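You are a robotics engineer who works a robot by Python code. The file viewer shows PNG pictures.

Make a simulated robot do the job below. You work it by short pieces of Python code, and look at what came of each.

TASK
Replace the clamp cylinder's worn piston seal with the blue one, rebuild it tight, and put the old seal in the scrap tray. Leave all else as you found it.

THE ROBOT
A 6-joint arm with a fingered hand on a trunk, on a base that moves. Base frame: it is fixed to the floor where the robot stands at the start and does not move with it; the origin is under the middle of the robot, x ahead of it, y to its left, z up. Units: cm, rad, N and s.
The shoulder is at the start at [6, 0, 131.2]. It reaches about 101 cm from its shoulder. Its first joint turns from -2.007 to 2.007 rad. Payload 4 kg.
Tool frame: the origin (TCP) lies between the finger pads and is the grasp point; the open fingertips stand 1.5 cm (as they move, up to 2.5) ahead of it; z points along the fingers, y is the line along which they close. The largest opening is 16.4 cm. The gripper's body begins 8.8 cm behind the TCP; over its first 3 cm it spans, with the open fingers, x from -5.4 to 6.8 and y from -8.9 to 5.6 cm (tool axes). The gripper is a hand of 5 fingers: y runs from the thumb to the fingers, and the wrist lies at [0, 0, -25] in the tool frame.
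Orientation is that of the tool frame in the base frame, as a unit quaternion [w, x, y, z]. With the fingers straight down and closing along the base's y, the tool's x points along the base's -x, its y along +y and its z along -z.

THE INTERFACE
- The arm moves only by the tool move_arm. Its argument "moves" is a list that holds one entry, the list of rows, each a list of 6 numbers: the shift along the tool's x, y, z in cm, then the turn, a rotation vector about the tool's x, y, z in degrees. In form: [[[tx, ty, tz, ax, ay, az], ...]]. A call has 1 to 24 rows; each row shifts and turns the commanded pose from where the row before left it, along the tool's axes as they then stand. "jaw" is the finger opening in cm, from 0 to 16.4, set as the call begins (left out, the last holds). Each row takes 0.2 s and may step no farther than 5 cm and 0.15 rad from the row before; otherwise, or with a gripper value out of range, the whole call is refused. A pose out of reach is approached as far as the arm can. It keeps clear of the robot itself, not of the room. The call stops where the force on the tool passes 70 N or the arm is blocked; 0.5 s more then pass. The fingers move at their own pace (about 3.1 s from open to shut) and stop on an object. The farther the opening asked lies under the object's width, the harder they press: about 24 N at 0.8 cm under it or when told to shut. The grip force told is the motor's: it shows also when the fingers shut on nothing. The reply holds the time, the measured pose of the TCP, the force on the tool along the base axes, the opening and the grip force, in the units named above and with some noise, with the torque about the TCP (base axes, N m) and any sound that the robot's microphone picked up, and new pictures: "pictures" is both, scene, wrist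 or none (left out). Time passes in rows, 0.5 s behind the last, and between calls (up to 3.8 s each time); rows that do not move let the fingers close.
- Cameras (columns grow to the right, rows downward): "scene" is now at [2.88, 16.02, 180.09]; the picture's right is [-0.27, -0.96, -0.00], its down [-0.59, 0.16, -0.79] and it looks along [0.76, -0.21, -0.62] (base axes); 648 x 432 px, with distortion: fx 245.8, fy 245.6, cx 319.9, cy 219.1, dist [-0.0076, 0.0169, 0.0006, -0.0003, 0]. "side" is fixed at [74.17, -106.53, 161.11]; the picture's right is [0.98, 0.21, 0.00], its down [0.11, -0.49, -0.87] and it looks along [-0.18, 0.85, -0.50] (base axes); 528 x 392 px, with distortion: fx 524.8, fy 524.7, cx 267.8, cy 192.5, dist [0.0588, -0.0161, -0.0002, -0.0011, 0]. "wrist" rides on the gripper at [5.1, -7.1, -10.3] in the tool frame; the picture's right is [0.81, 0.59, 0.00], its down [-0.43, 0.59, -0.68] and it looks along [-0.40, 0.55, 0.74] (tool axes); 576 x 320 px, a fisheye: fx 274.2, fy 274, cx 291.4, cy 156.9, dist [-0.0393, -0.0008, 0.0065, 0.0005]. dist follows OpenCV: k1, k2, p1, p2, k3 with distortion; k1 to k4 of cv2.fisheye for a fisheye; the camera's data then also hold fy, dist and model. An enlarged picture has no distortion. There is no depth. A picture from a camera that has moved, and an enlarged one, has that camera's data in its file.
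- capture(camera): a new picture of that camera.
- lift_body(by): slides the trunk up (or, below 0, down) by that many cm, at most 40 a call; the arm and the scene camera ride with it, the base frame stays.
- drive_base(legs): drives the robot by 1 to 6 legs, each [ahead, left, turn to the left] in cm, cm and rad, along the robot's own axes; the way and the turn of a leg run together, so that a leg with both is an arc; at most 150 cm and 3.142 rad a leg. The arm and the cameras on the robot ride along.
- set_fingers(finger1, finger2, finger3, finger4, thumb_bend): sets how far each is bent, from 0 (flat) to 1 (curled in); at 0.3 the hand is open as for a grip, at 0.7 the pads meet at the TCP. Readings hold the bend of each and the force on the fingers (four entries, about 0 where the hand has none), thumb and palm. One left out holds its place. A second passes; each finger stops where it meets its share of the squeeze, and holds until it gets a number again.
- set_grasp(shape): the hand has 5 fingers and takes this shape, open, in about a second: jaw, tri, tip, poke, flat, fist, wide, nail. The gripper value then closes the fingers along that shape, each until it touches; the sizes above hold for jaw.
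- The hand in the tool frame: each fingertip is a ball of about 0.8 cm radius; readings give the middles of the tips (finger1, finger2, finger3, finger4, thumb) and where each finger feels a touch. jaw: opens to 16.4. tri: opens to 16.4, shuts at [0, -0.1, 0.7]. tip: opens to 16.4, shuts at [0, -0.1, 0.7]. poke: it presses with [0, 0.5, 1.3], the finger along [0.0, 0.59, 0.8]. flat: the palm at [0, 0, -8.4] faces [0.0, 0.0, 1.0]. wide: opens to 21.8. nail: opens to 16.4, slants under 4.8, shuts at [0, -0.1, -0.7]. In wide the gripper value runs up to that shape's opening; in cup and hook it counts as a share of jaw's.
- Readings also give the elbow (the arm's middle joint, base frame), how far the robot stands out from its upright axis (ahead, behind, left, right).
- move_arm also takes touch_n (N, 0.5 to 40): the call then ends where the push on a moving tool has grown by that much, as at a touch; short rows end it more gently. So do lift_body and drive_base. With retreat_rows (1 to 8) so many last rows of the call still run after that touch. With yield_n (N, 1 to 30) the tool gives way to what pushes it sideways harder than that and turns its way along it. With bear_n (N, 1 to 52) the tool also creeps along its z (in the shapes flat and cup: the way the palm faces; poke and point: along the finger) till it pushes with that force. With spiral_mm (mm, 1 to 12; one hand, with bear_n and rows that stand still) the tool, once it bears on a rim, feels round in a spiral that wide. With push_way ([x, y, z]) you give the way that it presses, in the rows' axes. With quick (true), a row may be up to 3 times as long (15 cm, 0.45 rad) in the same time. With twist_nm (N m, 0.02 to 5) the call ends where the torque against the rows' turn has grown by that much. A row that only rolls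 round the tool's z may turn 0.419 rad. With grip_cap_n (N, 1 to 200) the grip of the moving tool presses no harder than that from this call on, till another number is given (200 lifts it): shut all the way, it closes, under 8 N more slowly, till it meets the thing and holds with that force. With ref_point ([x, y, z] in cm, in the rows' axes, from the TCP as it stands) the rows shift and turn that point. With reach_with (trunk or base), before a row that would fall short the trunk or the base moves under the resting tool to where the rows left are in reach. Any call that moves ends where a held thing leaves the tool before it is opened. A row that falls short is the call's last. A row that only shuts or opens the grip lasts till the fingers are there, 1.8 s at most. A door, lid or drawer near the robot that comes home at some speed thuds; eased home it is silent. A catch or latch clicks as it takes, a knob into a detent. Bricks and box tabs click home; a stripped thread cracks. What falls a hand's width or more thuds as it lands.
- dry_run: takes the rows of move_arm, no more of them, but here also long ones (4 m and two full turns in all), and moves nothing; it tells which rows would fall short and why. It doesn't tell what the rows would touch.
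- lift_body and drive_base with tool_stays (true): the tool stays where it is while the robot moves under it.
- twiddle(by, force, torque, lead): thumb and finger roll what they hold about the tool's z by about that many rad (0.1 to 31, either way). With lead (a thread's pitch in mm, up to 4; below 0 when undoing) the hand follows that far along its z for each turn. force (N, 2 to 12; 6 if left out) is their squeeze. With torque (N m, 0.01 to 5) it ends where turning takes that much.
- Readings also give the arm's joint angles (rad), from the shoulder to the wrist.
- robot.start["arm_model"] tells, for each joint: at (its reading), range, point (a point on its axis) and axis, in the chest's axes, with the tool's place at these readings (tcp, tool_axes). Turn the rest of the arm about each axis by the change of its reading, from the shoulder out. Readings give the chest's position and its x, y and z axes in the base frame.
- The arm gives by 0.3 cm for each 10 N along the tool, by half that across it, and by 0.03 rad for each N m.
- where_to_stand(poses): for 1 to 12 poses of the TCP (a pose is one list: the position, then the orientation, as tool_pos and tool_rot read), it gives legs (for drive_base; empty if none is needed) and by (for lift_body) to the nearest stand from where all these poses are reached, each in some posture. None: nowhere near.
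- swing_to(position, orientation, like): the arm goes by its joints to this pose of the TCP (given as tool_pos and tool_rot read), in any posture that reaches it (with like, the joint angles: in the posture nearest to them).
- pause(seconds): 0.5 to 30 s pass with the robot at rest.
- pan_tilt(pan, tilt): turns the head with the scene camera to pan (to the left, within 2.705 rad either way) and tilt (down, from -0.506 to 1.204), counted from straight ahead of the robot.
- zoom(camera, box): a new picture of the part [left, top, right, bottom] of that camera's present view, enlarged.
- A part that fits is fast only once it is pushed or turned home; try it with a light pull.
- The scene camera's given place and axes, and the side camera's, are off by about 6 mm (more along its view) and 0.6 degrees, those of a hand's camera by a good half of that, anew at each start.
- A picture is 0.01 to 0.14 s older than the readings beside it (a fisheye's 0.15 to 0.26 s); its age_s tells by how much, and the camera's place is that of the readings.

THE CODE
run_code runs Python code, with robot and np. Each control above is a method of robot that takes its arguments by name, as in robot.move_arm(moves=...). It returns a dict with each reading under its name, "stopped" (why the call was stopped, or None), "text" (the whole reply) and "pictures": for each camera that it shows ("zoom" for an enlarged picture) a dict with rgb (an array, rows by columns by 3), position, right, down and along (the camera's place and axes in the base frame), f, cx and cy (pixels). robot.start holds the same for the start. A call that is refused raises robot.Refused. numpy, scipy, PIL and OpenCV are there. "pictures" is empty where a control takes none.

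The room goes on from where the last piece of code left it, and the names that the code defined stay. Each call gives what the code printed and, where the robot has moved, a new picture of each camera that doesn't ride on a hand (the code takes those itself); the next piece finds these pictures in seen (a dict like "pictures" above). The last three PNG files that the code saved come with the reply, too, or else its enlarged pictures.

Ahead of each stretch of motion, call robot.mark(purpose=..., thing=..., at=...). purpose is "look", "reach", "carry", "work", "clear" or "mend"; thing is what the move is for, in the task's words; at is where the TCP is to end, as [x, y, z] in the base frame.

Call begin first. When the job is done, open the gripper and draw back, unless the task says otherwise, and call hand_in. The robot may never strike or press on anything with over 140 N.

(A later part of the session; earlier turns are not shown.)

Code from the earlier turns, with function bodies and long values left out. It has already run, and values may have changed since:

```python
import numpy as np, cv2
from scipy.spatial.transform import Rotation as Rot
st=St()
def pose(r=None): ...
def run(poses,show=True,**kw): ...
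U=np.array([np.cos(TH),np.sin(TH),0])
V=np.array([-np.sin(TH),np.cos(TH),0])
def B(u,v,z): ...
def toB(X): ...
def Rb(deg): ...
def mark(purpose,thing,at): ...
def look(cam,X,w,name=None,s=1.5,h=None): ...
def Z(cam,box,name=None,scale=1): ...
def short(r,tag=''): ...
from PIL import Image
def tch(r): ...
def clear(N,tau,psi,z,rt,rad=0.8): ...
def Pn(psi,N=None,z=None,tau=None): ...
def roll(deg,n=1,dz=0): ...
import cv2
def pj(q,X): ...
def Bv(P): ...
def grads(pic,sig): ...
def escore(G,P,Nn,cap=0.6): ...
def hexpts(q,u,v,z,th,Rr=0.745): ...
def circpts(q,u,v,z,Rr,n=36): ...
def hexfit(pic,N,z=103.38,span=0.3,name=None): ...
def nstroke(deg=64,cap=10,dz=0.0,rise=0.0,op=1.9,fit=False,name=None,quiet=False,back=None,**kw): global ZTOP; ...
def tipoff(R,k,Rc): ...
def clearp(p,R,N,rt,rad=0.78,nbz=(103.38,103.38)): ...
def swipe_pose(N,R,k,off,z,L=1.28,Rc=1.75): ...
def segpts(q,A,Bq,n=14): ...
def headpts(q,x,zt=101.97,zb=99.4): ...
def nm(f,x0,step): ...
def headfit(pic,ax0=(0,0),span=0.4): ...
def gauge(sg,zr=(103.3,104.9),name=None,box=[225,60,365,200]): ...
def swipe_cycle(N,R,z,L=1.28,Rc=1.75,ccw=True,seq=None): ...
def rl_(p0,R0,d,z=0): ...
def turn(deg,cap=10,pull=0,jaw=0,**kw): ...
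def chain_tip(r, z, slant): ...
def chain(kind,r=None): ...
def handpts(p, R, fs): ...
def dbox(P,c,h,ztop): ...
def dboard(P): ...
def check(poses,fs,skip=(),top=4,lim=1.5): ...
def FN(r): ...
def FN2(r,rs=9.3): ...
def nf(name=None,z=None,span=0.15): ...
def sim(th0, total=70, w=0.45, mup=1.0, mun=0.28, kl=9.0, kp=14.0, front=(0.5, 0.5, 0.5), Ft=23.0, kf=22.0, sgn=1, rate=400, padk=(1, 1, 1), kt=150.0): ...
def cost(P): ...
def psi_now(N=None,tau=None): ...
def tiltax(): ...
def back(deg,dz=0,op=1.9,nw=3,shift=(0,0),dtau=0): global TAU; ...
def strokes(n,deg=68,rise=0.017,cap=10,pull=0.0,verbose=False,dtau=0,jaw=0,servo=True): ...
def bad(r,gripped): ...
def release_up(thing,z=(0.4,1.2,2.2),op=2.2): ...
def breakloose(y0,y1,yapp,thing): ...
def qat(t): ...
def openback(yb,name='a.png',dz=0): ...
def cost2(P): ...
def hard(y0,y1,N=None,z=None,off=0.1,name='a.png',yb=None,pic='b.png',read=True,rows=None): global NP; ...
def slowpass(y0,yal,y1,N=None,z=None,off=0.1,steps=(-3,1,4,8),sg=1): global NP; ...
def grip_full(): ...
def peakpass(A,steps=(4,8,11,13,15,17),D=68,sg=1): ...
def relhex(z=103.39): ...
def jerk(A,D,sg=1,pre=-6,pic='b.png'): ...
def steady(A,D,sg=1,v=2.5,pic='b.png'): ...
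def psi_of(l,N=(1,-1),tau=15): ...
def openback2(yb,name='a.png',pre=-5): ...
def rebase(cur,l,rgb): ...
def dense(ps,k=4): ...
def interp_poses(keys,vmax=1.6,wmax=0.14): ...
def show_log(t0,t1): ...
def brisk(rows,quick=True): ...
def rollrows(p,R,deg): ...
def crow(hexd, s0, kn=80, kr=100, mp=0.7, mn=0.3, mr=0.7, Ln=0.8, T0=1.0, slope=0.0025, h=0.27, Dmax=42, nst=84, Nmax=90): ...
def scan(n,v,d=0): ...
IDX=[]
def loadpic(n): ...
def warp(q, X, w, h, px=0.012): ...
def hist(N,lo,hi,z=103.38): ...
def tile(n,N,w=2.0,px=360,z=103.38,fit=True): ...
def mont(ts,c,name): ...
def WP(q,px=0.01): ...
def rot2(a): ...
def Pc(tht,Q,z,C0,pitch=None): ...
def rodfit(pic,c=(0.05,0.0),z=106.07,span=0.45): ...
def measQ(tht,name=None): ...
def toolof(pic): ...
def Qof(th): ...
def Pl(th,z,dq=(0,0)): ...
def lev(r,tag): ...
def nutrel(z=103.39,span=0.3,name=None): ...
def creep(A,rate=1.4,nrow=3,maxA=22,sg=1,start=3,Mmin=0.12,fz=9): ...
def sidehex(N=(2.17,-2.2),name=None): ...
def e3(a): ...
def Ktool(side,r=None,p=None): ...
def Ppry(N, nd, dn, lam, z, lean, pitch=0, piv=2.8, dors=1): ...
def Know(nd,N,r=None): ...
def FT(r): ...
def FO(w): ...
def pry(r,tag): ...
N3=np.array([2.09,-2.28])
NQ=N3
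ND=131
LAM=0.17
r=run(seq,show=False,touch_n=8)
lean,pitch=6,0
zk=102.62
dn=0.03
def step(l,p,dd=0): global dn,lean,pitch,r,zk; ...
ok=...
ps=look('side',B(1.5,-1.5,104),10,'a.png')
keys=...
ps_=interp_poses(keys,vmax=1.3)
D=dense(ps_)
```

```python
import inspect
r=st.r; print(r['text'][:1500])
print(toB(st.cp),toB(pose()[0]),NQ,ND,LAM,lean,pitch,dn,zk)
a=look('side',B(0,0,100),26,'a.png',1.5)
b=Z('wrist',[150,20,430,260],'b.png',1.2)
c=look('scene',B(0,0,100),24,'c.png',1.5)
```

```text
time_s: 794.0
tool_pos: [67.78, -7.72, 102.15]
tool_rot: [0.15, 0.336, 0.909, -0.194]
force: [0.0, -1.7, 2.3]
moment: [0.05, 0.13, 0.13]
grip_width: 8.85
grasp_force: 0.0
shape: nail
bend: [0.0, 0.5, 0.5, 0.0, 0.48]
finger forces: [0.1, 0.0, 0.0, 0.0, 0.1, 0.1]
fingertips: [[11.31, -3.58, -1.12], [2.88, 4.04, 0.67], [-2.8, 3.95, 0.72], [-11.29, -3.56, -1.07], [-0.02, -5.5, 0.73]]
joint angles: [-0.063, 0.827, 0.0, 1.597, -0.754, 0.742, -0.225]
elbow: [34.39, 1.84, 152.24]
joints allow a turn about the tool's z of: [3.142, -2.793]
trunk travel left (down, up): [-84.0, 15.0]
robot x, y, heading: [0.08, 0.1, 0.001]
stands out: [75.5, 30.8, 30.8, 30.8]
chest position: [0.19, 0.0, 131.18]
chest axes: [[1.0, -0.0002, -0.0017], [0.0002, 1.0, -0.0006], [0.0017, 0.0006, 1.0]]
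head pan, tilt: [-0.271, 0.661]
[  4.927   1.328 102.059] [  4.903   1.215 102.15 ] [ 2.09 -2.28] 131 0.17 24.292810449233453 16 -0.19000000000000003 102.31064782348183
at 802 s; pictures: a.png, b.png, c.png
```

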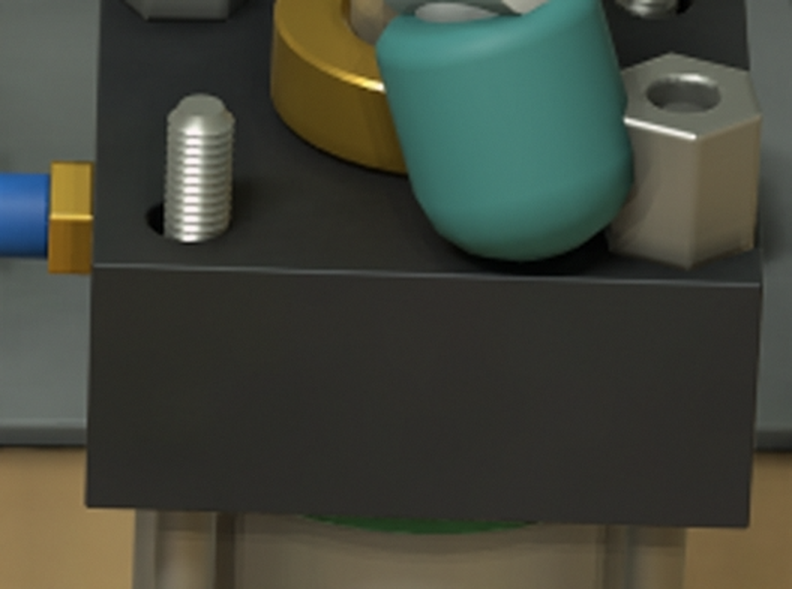

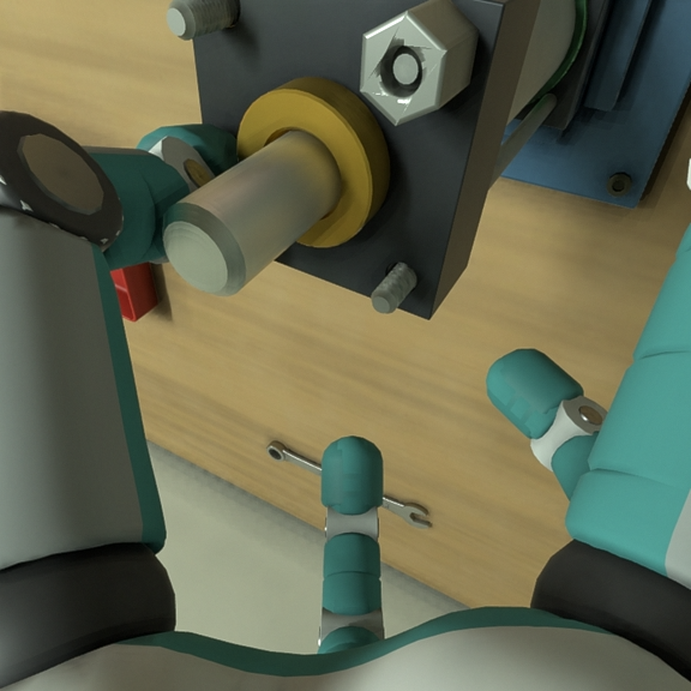

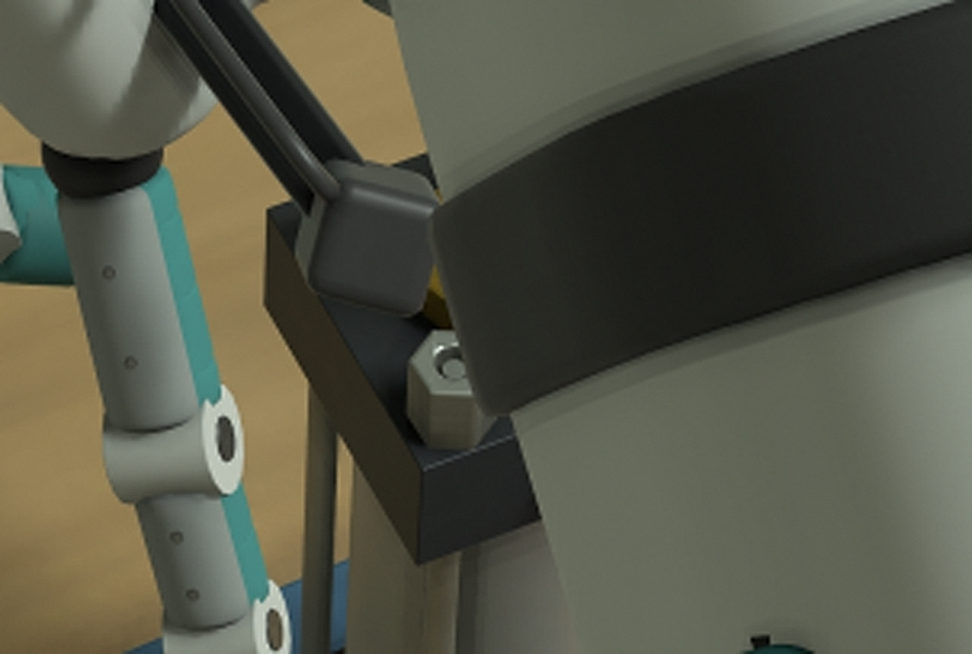

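```python
p=robot.capture(camera='side')['pictures']['side']; Image.fromarray(cv2.resize(p['rgb'],None,fx=2,fy=2,interpolation=cv2.INTER_CUBIC)).save('a.png')
p=robot.capture(camera='scene')['pictures']['scene']; Image.fromarray(cv2.resize(p['rgb'],None,fx=2,fy=2,interpolation=cv2.INTER_CUBIC)).save('b.png')
b=Z('wrist',[225,165,315,210],'c.png',1.5)
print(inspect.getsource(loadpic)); print(type(IDX), len(IDX))
```

```text
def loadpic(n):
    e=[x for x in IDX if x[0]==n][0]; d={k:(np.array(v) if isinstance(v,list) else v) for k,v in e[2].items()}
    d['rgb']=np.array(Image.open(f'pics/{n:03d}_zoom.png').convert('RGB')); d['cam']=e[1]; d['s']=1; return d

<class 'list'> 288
at 809 s; pictures: a.png, b.png, c.png
```

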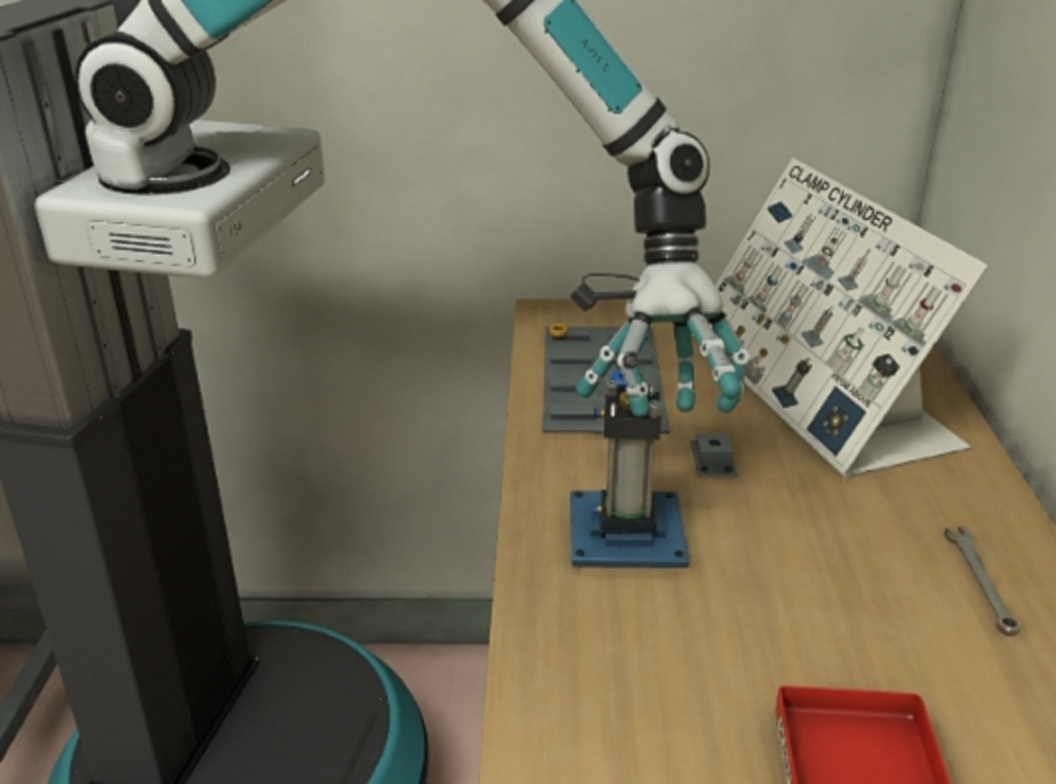

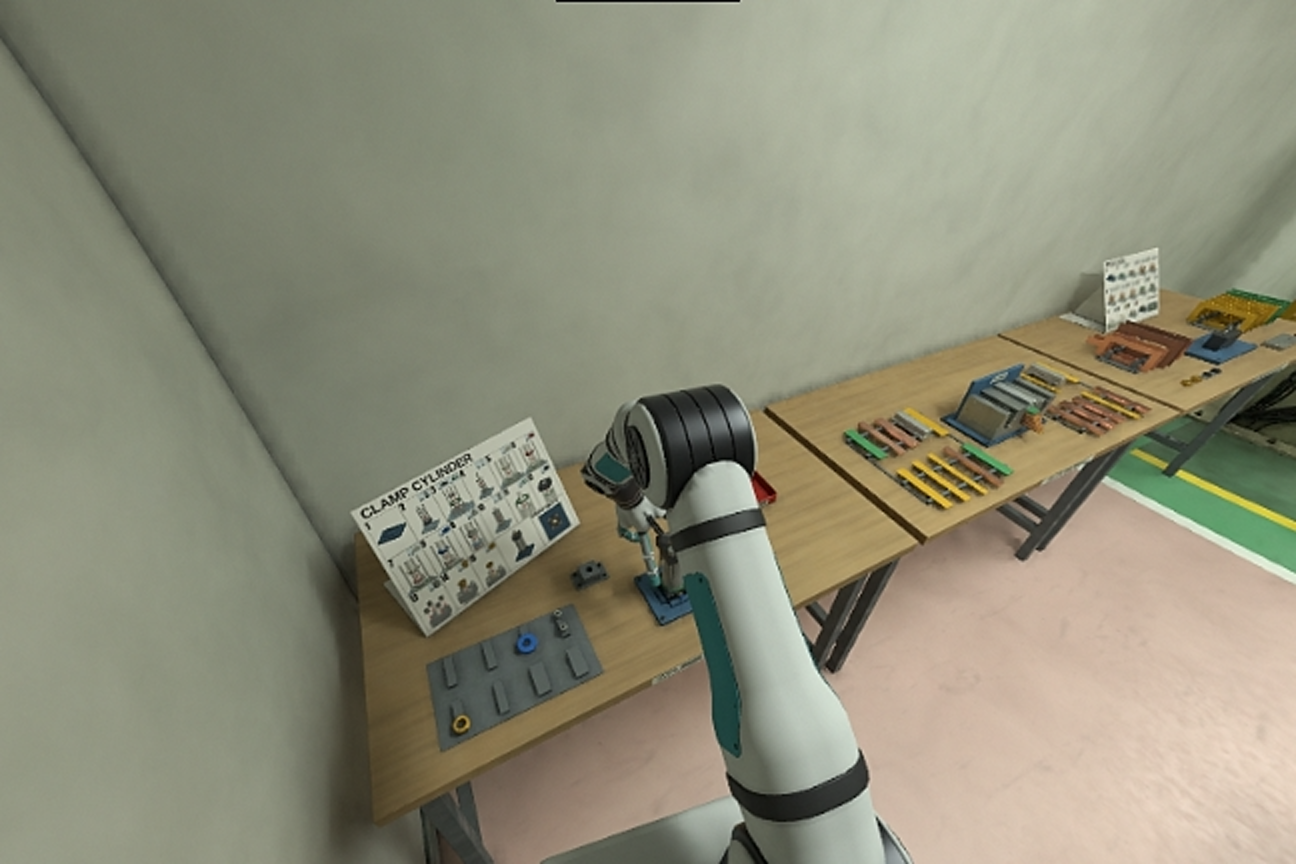

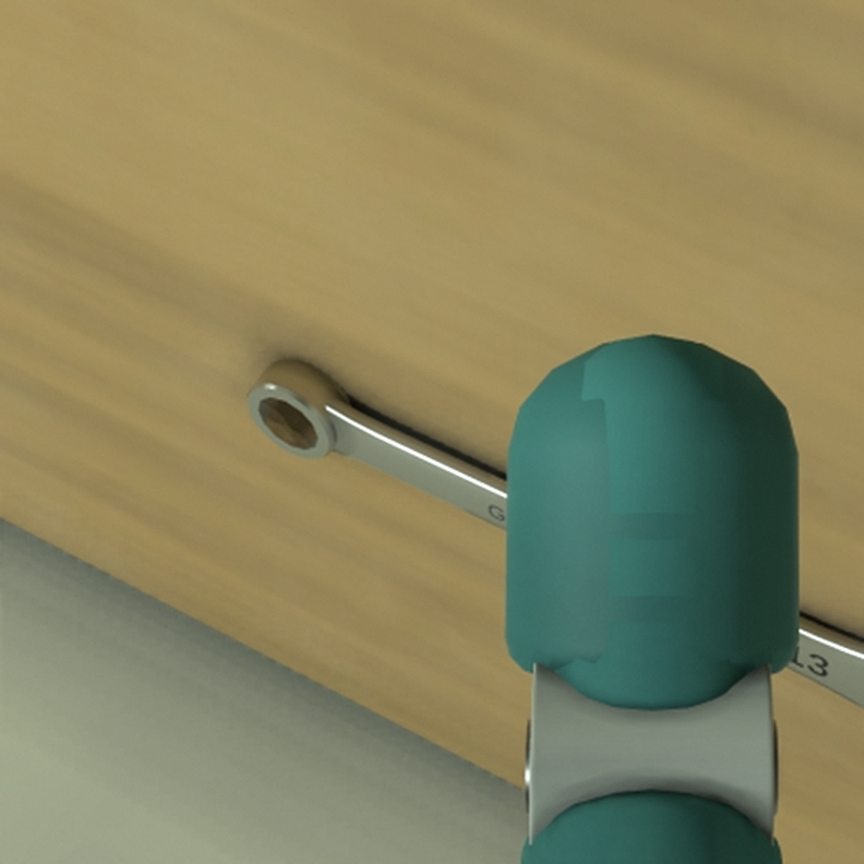

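```python
p0,R0=st.cp.copy(),st.cR.copy()
print(Rot.from_matrix(R0@Rb(-50).T).as_rotvec(degrees=True))
keys=[(p0-0.45*V+0.1*U*0+[0,0,0.5],R0),(p0-0.6*V+[0,0,2.0],R0),(B(4.2,-0.8,106.6),Rb(-60))]
ps1=interp_poses(keys,vmax=1.6,wmax=0.13); print(len(ps1))
for i,p in enumerate(dense(ps1,2)):
    check([p],FO(8.4),top=4)
```

```text
[-27.291  -9.267  -2.413]
6
  clear: [('nut+1-1', -0.36, 'f5', 0), ('rod', -0.27, 'f5', 0), ('bush', -0.18, 'f5', 0), ('stud+1-1', 0.09, 'f5', 0)]
  clear: [('nut+1-1', -0.37, 'f5', 0), ('rod', -0.01, 'f5', 0), ('stud+1-1', 0.08, 'f5', 0), ('bush', 0.1, 'f5', 0)]
  clear: [('nut+1-1', -0.09, 'f5', 0), ('rod', 0.19, 'f5', 0), ('stud+1-1', 0.34, 'f5', 0), ('bush', 0.56, 'f5', 0)]
  clear: [('rod', 0.45, 'f5', 0), ('nut+1-1', 0.58, 'f5', 0), ('stud+1-1', 0.92, 'f5', 0), ('bush', 1.2, 'f5', 0)]
  clear: [('rod', 0.71, 'f5', 0), ('nut+1-1', 0.77, 'f5', 0), ('stud+1-1', 1.12, 'f5', 0), ('bush', 1.37, 'f5', 0)]
  clear: [('rod', 0.94, 'f5', 0), ('nut+1-1', 0.97, 'f5', 0), ('stud+1-1', 1.34, 'f5', 0)]
  clear: [('rod', 1.15, 'f5', 0), ('nut+1-1', 1.17, 'f5', 0)]
  clear: [('rod', 1.31, 'f5', 0), ('nut+1-1', 1.39, 'f5', 0)]
  clear: [('rod', 1.41, 'f5', 0)]
  clear: > 1.5
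  clear: > 1.5
  clear: > 1.5
at 809 s; pictures: none, as the robot has not moved
```

```python
TAU=13; ZG=102.68; NP=(2.17,-2.17)
keys=[(p0-0.45*V-0.08*U+[0,0,0.5],R0),(p0-0.6*V-0.05*U+[0,0,2.0],R0),(B(4.2,-0.9,106.4),Rb(-60))]
ps1=interp_poses(keys,vmax=1.6,wmax=0.13)
cp_,cR_=st.cp.copy(),st.cR.copy()
st.cp,st.cR=ps1[-1]
keys2=[Pn(-66,(3.6,-1.4),106.4,4),Pn(-74,(3.0,-1.9),106.0,8),Pn(-82,(2.5,-2.2),105.3,12),Pn(-88,z=104.5)]
ps2=interp_poses(keys2,vmax=1.0,wmax=0.14); print(len(ps2))
D=dense(ps2,2)
for i,p in enumerate(D):
    t=(i+1)*0.1+0.25; w=max(2.0,8.4-5.0*t); print(i,round(w,1),end=''); check([p],FO(w),top=3)
st.cp,st.cR=cp_,cR_
```

```text
6
0 6.7  clear: [('rod', 1.39, 'f5', 0)]
1 6.2  clear: [('rod', 1.32, 'f5', 0)]
2 5.7  clear: [('rod', 1.22, 'f5', 0)]
3 5.2  clear: [('rod', 1.14, 'f5', 0)]
4 4.7  clear: [('rod', 1.09, 'f5', 0)]
5 4.2  clear: [('rod', 1.1, 'f5', 0)]
6 3.7  clear: [('rod', 1.17, 'f5', 0)]
7 3.2  clear: [('rod', 1.16, 'f5', 0)]
8 2.7  clear: [('rod', 1.11, 'f5', 0)]
9 2.2  clear: [('rod', 1.08, 'f5', 0)]
10 2.0  clear: [('rod', 0.92, 'f5', 0), ('nut+1-1', 1.48, 'f3', 0)]
11 2.0  clear: [('rod', 0.78, 'f5', 0), ('nut+1-1', 1.06, 'f3', 0), ('stud+1-1', 1.48, 'f3', 0)]
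at 809 s; pictures: none, as the robot has not moved
```

```python
mark('reach','tie-rod nut 3',B(2.17,-2.17,102.7))
r=run(ps1,show=False); short(r)
r=run(ps2,jaw=2.0,show=False); short(r); print(r['fingertips'])
h=nutrel(name='a.png'); s_=sidehex(name='b.png')
```

```text
t=810.7 B=[  4.27  -0.95 106.52] F=[-0.5, 0.2, 0.3] Mz=0.01 w=8.3 g=0.0 ff=[0.1, 0.0, 0.0] 
 t=812.4 B=[  2.18  -2.1  104.46] F=[0.1, -0.7, -0.5] Mz=0.0 w=2.32 g=3.3 ff=[0.1, 0.0, 0.0] 
[[11.25, -3.55, -1.09], [1.07, 1.24, -0.79], [-1.02, 1.45, -0.81], [-11.29, -3.56, -1.07], [0.02, -2.0, -0.76]]
   nut [  2.099  -2.188 -24.796   0.185   0.515] tcp(pic) [  2.12  -2.13 104.6 ] nut-tcp [-0.02 -0.06] cmd [  2.17  -2.17 104.5 ]
   side nut [ 2.468 -1.754  1.768  0.6    0.166] head [-0.03 -0.09 -0.14] rel 4.2
at 812 s; pictures: scene, side, a.png, b.png
```

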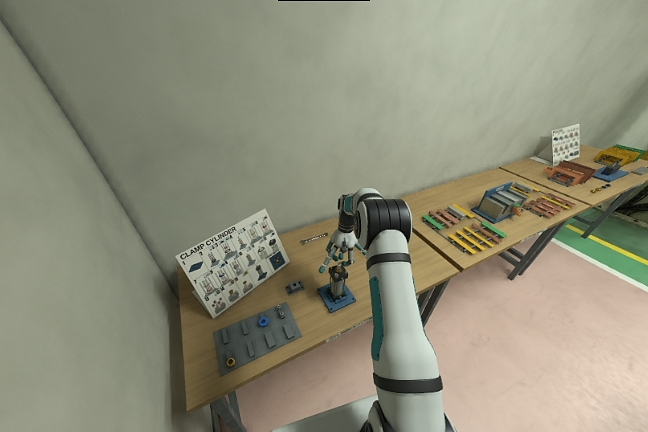

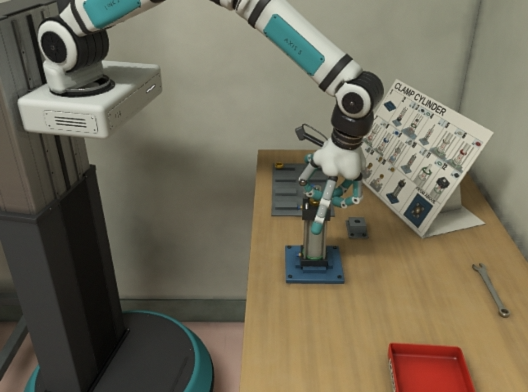

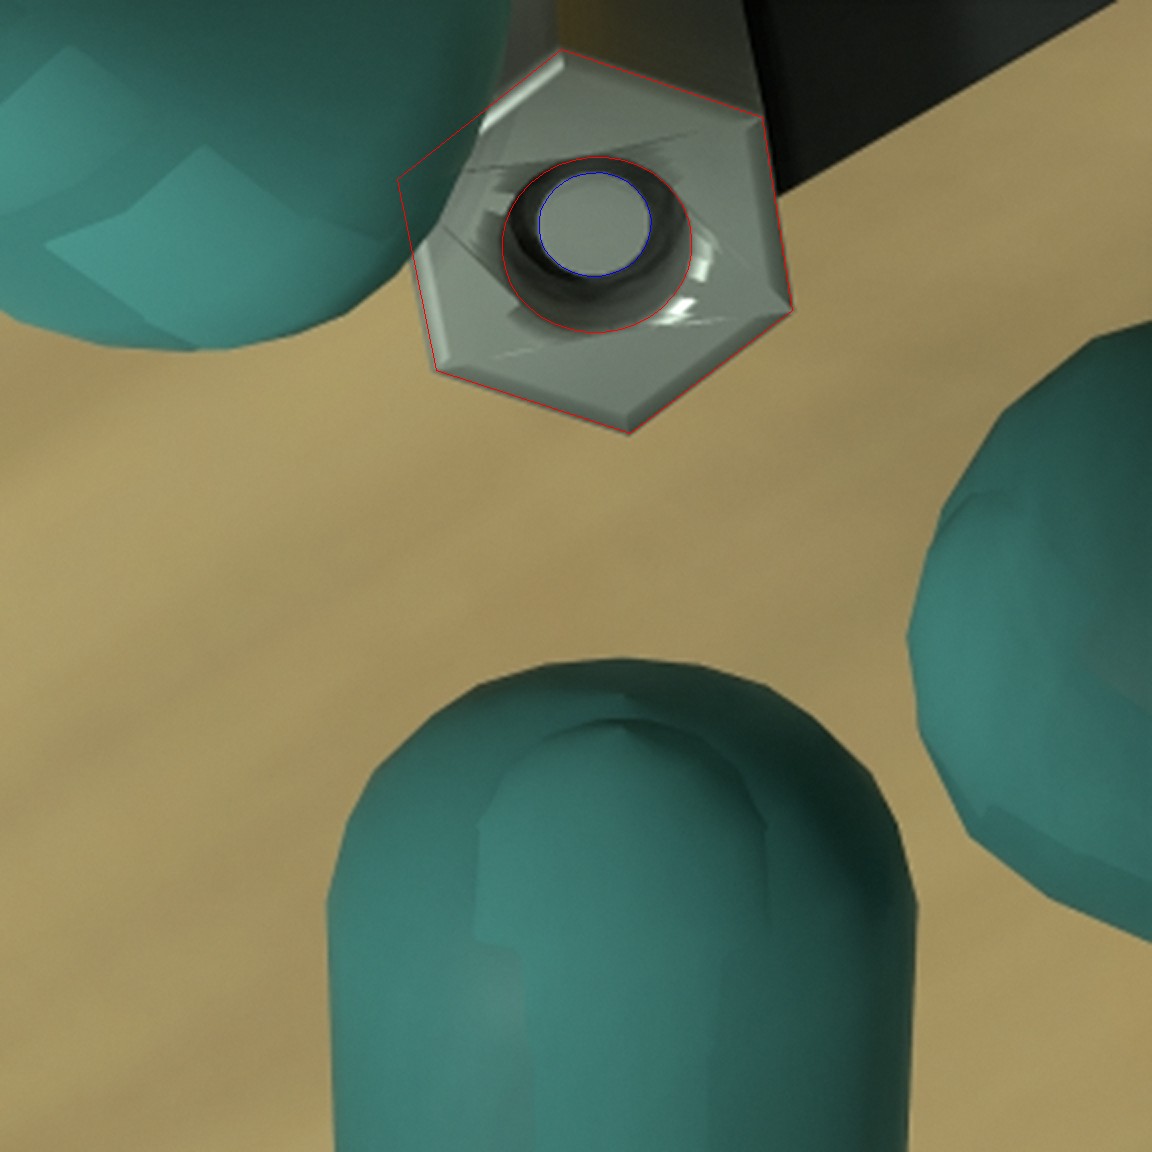

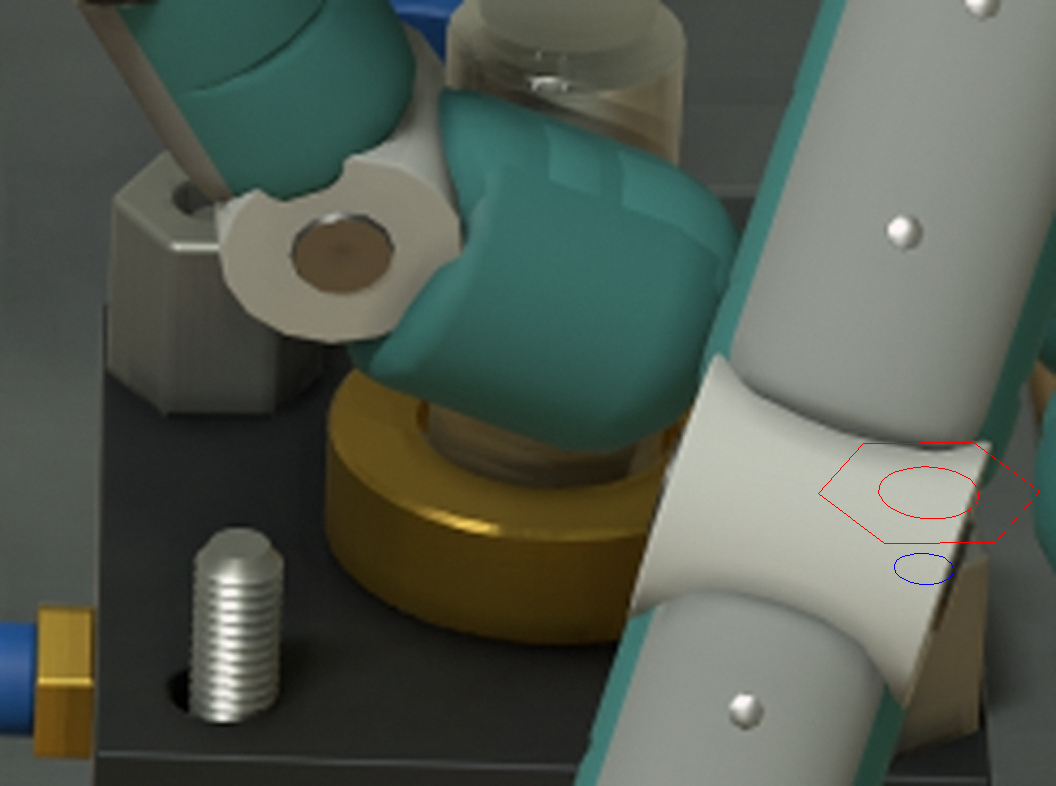

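```python
NP=(2.13,-2.2); ZG=102.68; TAU=12
r=run([Pn(-93,z=103.7),Pn(-98,z=103.0),Pn(-101,z=ZG)],show=False); short(r); tch(r)
h=nutrel(name='a.png')
```

```text
t=813.4 B=[  2.1   -2.25 102.73] F=[0.8, 0.8, 0.4] Mz=0.04 w=2.02 g=0.0 ff=[0.0, 0.1, 0.1] 
   nut [  2.052  -2.16  -26.174   0.195   0.55 ] tcp(pic) [  2.1   -2.12 102.76] nut-tcp [-0.05 -0.04] cmd [  2.13  -2.2  102.68]
at 813 s; pictures: scene, side, a.png
```

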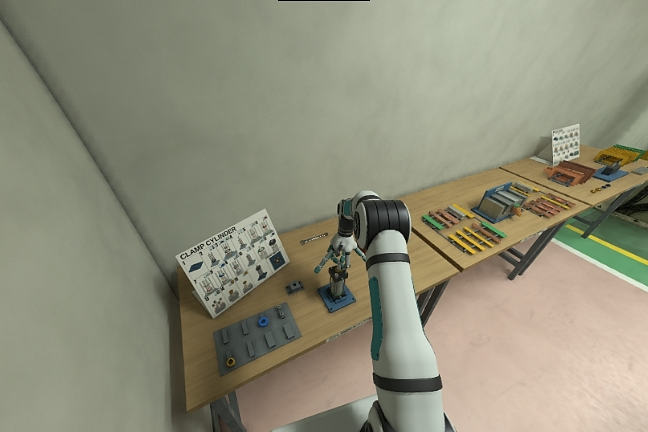

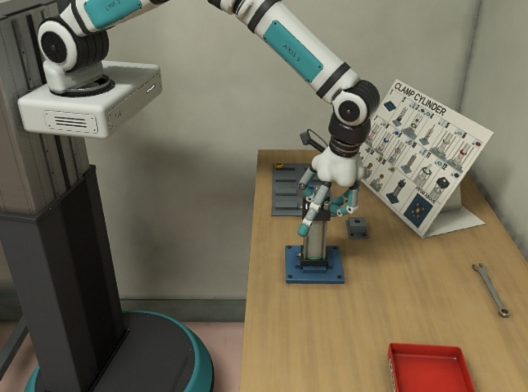

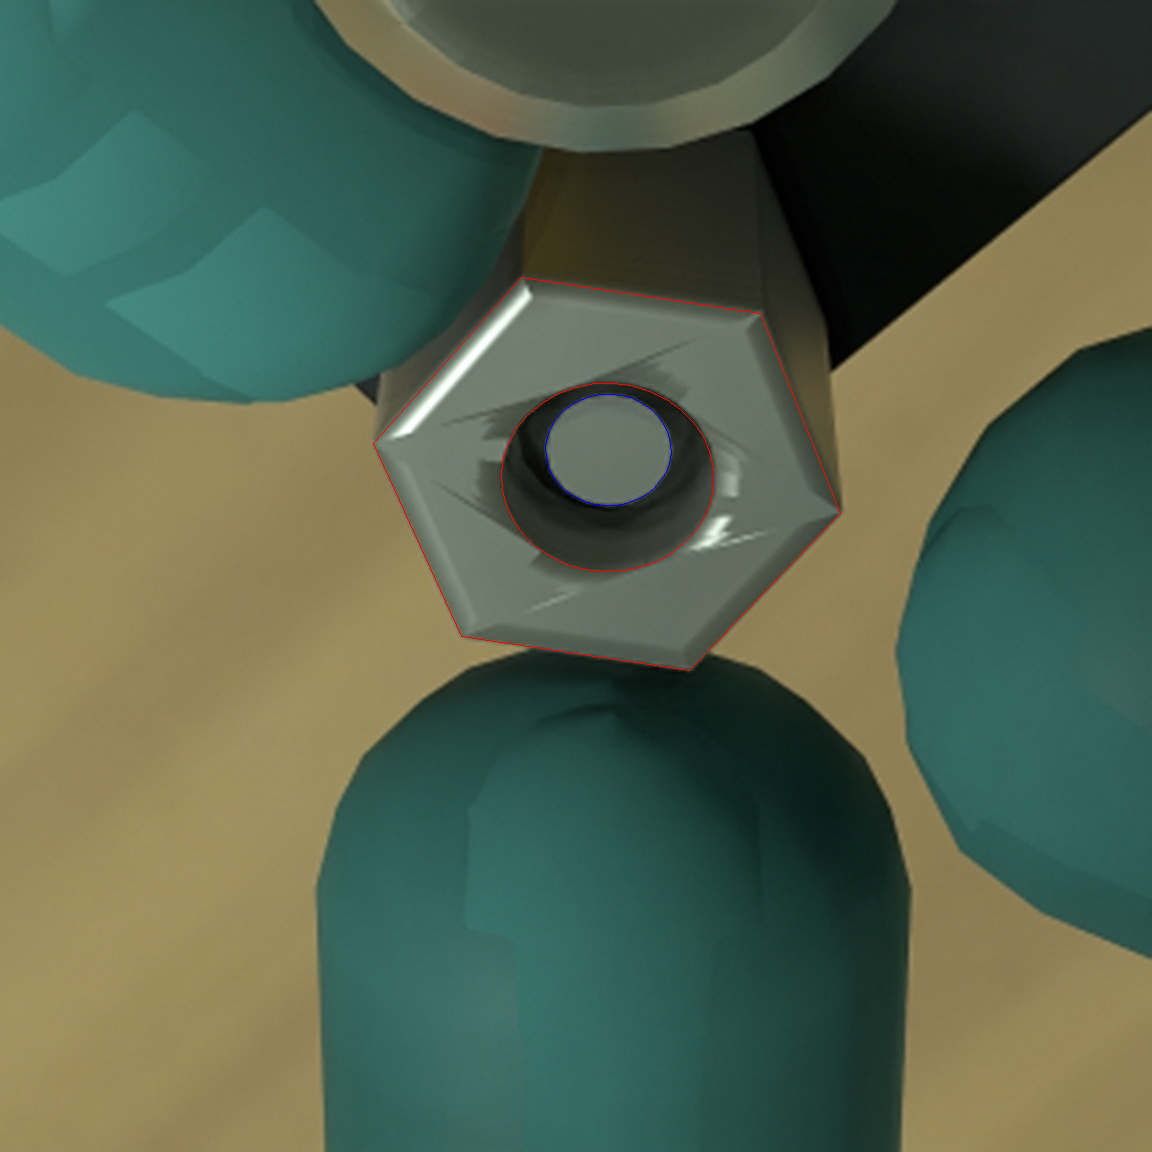

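```python
mark('work','tie-rod nut 3',B(2.13,-2.2,102.7))
p0,R0=st.cp.copy(),st.cR.copy()
r=run([rl_(p0,R0,x) for x in (0.6,1.5,3,12,22)],jaw=0,grip_cap_n=200,show=False); short(r); tch(r)
if abs(r['moment'][2])<0.12 and not bad(r,True):
    r=run([rl_(p0,R0,x) for x in (45,68)],show=False); short(r); tch(r)
h=nutrel(name='a.png')
```

```text
t=814.9 B=[  2.09  -2.24 102.74] F=[0.3, 1.1, 1.3] Mz=-0.11 w=1.03 g=23.8 ff=[11.7, 12.4, 19.3] 
      |2: F11.7 r1.37 l0.21 z-0.85 (in0.53 lat-0.03 dn0.54) |3: F12.4 r1.21 l0.21 z-0.70 (in0.49 lat-0.27 dn0.62) |5: F19.3 r1.16 l-0.01 z-0.96 (in0.44 lat-0.12 dn0.26)
 t=815.9 B=[  2.12  -2.24 102.8 ] F=[1.5, -1.1, 0.5] Mz=-0.01 w=0.9 g=24.3 ff=[15.4, 9.5, 18.7] 
      |2: F15.4 r1.29 l0.28 z-0.83 (in0.61 lat-0.27 dn0.58) |3: F9.5 r0.88 l0.29 z-0.82 (in0.39 lat-0.64 dn0.55) |5: F18.7 r1.07 l0.01 z-0.83 (in0.33 lat0.41 dn0.71)
   nut [  1.769  -2.187 -20.743   0.175   0.342] tcp(pic) [  2.15  -2.35 102.65] nut-tcp [-0.38  0.16] cmd [  2.13  -2.2  102.68]
at 816 s; pictures: scene, side, a.png
```

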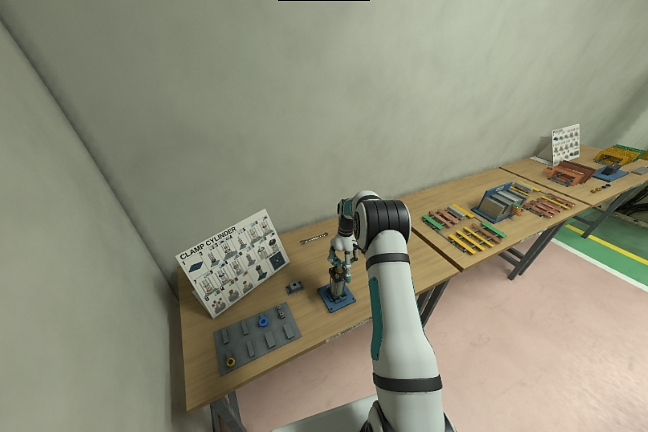

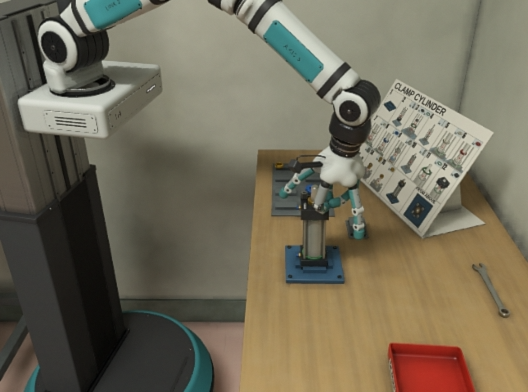

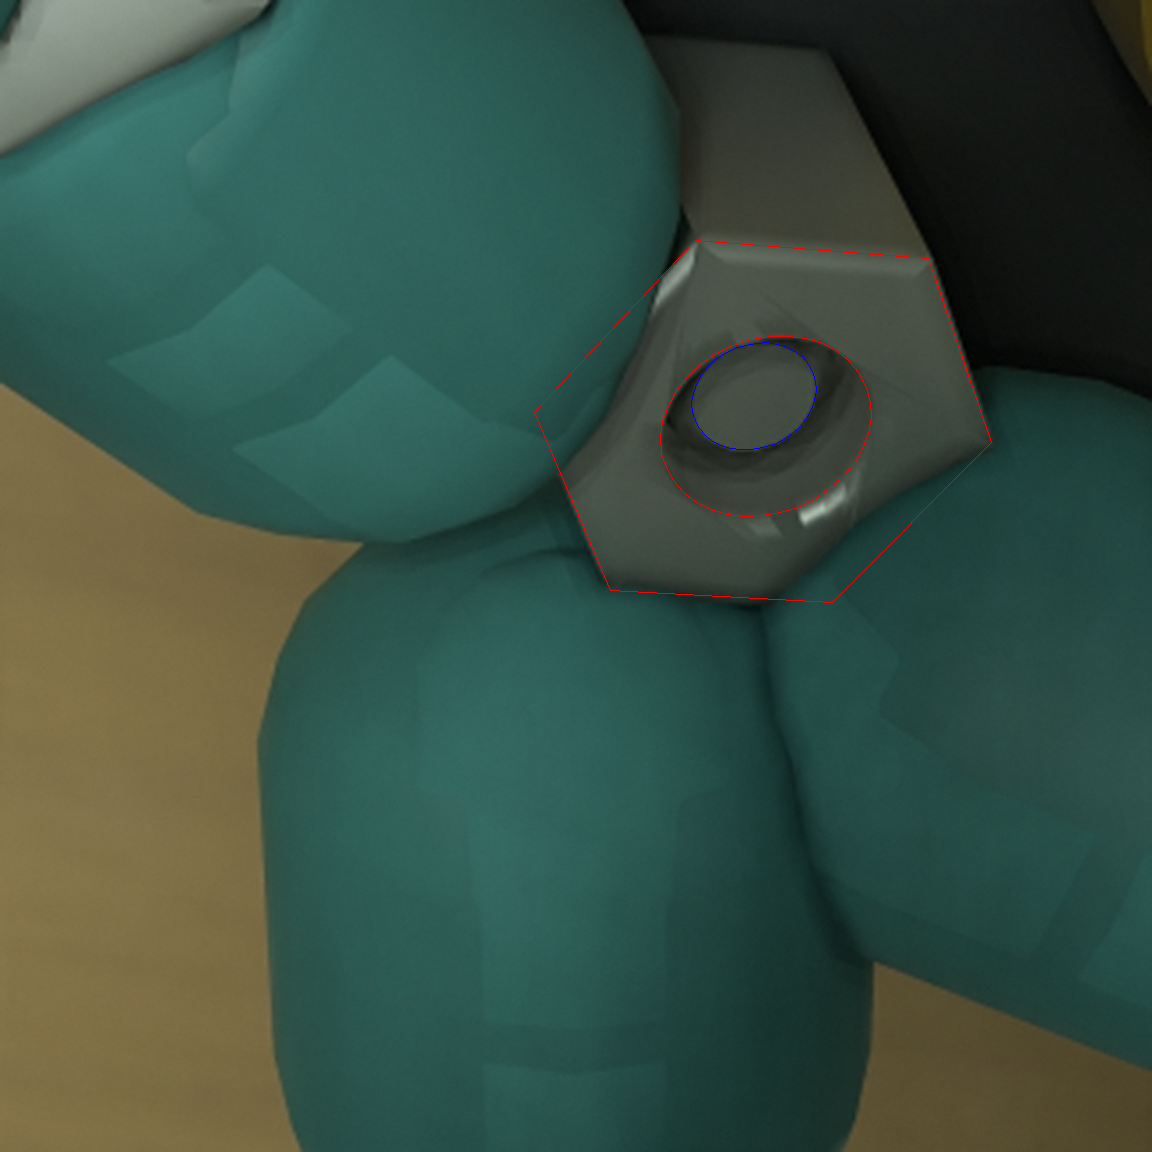

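```python
import os,glob,json
def reidx():
    global IDX
    have={x[0] for x in IDX}
    for f in glob.glob('pics/*_zoom.json'):
        n=int(os.path.basename(f).split('_')[0])
        if n in have: continue
        d=json.load(open(f)); P=np.array(d['position']); cam='side' if P[1]<-90 else ('scene' if P[2]>165 else 'wrist')
        IDX.append((n,cam,d))
    IDX.sort(key=lambda x:x[0])
reidx(); print(len(IDX),IDX[-1][0])
rows=[]
for n,cam,d in IDX:
    if cam!='wrist' or n<600: continue
    pic=loadpic(n)
    if pic['rgb'].shape[0]!=pic['rgb'].shape[1] or pic['f']<2000: continue
    p,R=toolof(pic); t=toB(p)
    if np.hypot(t[0]-2.17,t[1]+2.2)>0.5: continue
    h=hexfit(pic,(2.1,-2.2),103.39,span=0.3)
    psi=np.degrees(np.arctan2(-R[:,1]@V,-R[:,1]@U))+90
    print(n,t.round(2),round((psi+300)%360-300),round(np.degrees(np.arccos(-R[2,2]))),h)
```

```text
332 1058
672 [  2.12  -2.03 102.48] -96 15 [ 2.053 -1.99   6.22   0.175  0.563]
680 [  2.18  -1.91 102.42] -96 15 [ 2.197 -1.929  9.123  0.185  0.56 ]
686 [  2.24  -2.02 102.5 ] -93 15 [ 2.154 -2.126  9.799  0.175  0.568]
692 [  2.28  -1.98 102.43] -93 15 [ 2.253 -2.067 11.491  0.175  0.582]
707 [  2.05  -1.88 102.38] -89 15 [ 1.923 -2.022 10.505  0.18   0.576]
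721 [  2.32  -1.97 102.37] -94 15 [ 2.231 -2.082 11.283  0.18   0.566]
737 [  2.26  -1.85 102.56] -91 15 [ 2.232 -2.039 12.502  0.17   0.568]
739 [  2.26  -1.85 102.56] -91 15 [ 2.232 -2.039 12.499  0.17   0.566]
746 [  2.17  -1.89 102.62] -91 15 [ 2.158 -1.976 13.169  0.17   0.585]
748 [  2.17  -1.89 102.62] -91 15 [ 2.159 -1.976 12.777  0.175  0.584]
753 [  2.41  -2.09 102.58] -38 15 [ 2.308 -2.13  15.656  0.17   0.384]
755 [  2.33  -2.16 102.89] -38 15 [ 2.222 -2.131 15.846  0.87   0.089]
759 [  2.26  -1.89 102.51] -91 15 [ 2.253 -1.976 14.665  0.18   0.594]
761 [  2.26  -1.89 102.51] -91 15 [ 2.253 -1.975 14.808  0.175  0.592]
769 [  2.18  -1.93 102.57] -91 15 [ 2.13  -2.056 15.091  0.175  0.584]
771 [  2.18  -1.93 102.57] -91 15 [ 2.13  -2.056 15.077  0.175  0.585]
787 [  2.19  -1.98 102.76] -89 15 [ 2.175 -2.063 18.892  0.165  0.575]
790 [  2.19  -1.98 102.76] -89 15 [ 2.176 -2.061 19.038  0.165  0.565]
792 [  2.19  -1.98 102.76] -89 15 [ 2.176 -2.062 19.119  0.165  0.565]
794 [  2.19  -1.98 102.76] -89 15 [ 2.176 -2.062 18.949  0.165  0.569]
804 [  2.19  -1.89 102.54] -85 16 [ 2.192 -2.023 23.56   0.175  0.575]
814 [  2.12  -1.9  102.51] -89 15 [  2.179  -2.051 -26.512   0.17    0.542]
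823 [  2.19  -1.79 102.57] -98 15 [  2.249  -1.923 -26.319   0.19    0.541]
827 [  2.19  -1.79 102.57] -98 15 [  2.248  -1.924 -26.337   0.19    0.542]
832 [  2.22  -2.01 102.43] -240 16 [  2.373  -2.137 -26.008   0.18    0.509]
842 [  2.28  -2.02 102.56] -240 15 [  2.202  -2.057 -26.005   0.175   0.494]
889 [  2.22  -2.11 102.76] -99 15 [  2.272  -2.024 -24.317   0.17    0.522]
900 [  2.22  -1.96 102.77] -100 15 [  2.282  -2.119 -25.327   0.17    0.491]
911 [  2.28  -1.92 102.56] -66 15 [  2.246  -2.012 -23.045   0.175   0.504]
950 [  2.23  -2.04 103.06] -102 3 [  2.273  -2.183 -24.746   0.195   0.439]
966 [  2.31  -2.24 103.04] -104 2 [  2.377  -2.249 -24.696   0.195   0.432]
969 [  2.31  -2.24 103.04] -104 2 [  2.377  -2.249 -24.473   0.195   0.431]
1049 [  2.12  -2.13 104.6 ] -87 14 [  2.099  -2.188 -24.79    0.185   0.515]
1054 [  2.1   -2.12 102.76] -101 12 [  2.051  -2.16  -26.373   0.19    0.55 ]
1058 [  2.15  -2.35 102.65] -33 12 [  1.77   -2.187 -20.713   0.175   0.342]
at 816 s; pictures: none, as the robot has not moved
```

```python
ts=[]
for n,cam,d in IDX:
    if cam!='side' or n<940: continue
    pic=loadpic(n)
    if pic['f']<8000: print('skip',n,pic['f']); 
    im=warp(pic,[1.6,-2.2,103.0],4.2,3.6,0.014); im=np.ascontiguousarray(im); cv2.putText(im,str(n),(5,20),0,0.7,(255,255,0),2); ts.append(im)
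print(len(ts)); mont(ts,5,'a.png')
```

```text
20
at 816 s; pictures: a.png
```

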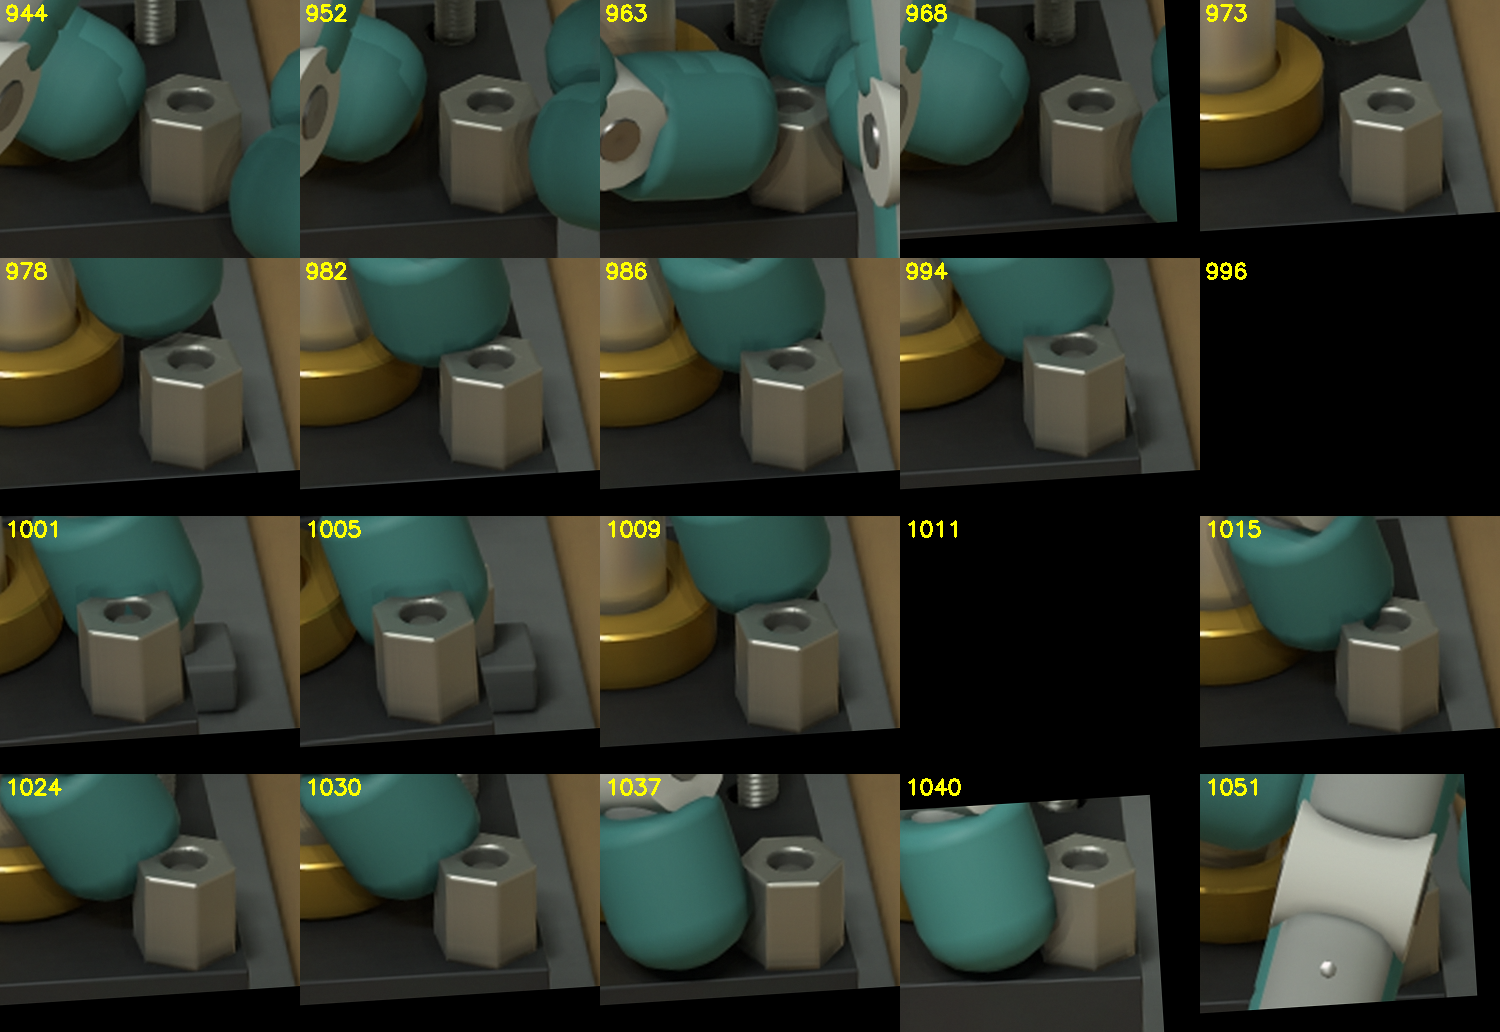

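```python
for k in range(2):
    p0,R0=st.cp.copy(),st.cR.copy()
    r=run([rl_(p0,R0,x) for x in (2.5,5)],show=False); short(r); tch(r)
    h=nutrel(name='a.png',span=0.45)
    if bad(r,True): break
print(psi_now())
```

```text
t=816.7 B=[  2.33  -2.25 102.76] F=[1.8, -1.3, -0.1] Mz=-0.06 w=0.86 g=23.9 ff=[16.8, 8.6, 18.3] 
      |2: F16.8 r1.29 l0.28 z-0.83 (in0.62 lat-0.25 dn0.47) |3: F8.6 r0.86 l0.11 z-0.84 (in0.47 lat-0.48 dn0.53) |5: F18.3 r1.07 l0.01 z-0.83 (in0.38 lat0.40 dn0.74)
   nut [  1.815  -2.026 -21.977   0.17    0.315] tcp(pic) [  2.21  -2.25 102.76] nut-tcp [-0.4   0.23] cmd [  2.13  -2.2  102.68]
 t=817.7 B=[  2.33  -2.24 102.76] F=[3.1, -0.8, 2.0] Mz=-0.09 w=0.87 g=24.6 ff=[21.0, 7.6, 20.3] 
      |2: F21.0 r1.29 l0.28 z-0.83 (in0.56 lat-0.38 dn0.55) |3: F7.6 r0.80 l0.11 z-0.98 (in0.46 lat-0.48 dn0.60) |5: F20.3 r1.07 l0.01 z-0.83 (in0.39 lat0.51 dn0.74)
   nut [  1.822  -2.004 -19.969   0.16    0.32 ] tcp(pic) [  2.32  -2.21 102.73] nut-tcp [-0.5  0.2] cmd [  2.13  -2.2  102.68]
-22.999999999999986
at 818 s; pictures: scene, side, a.png
```

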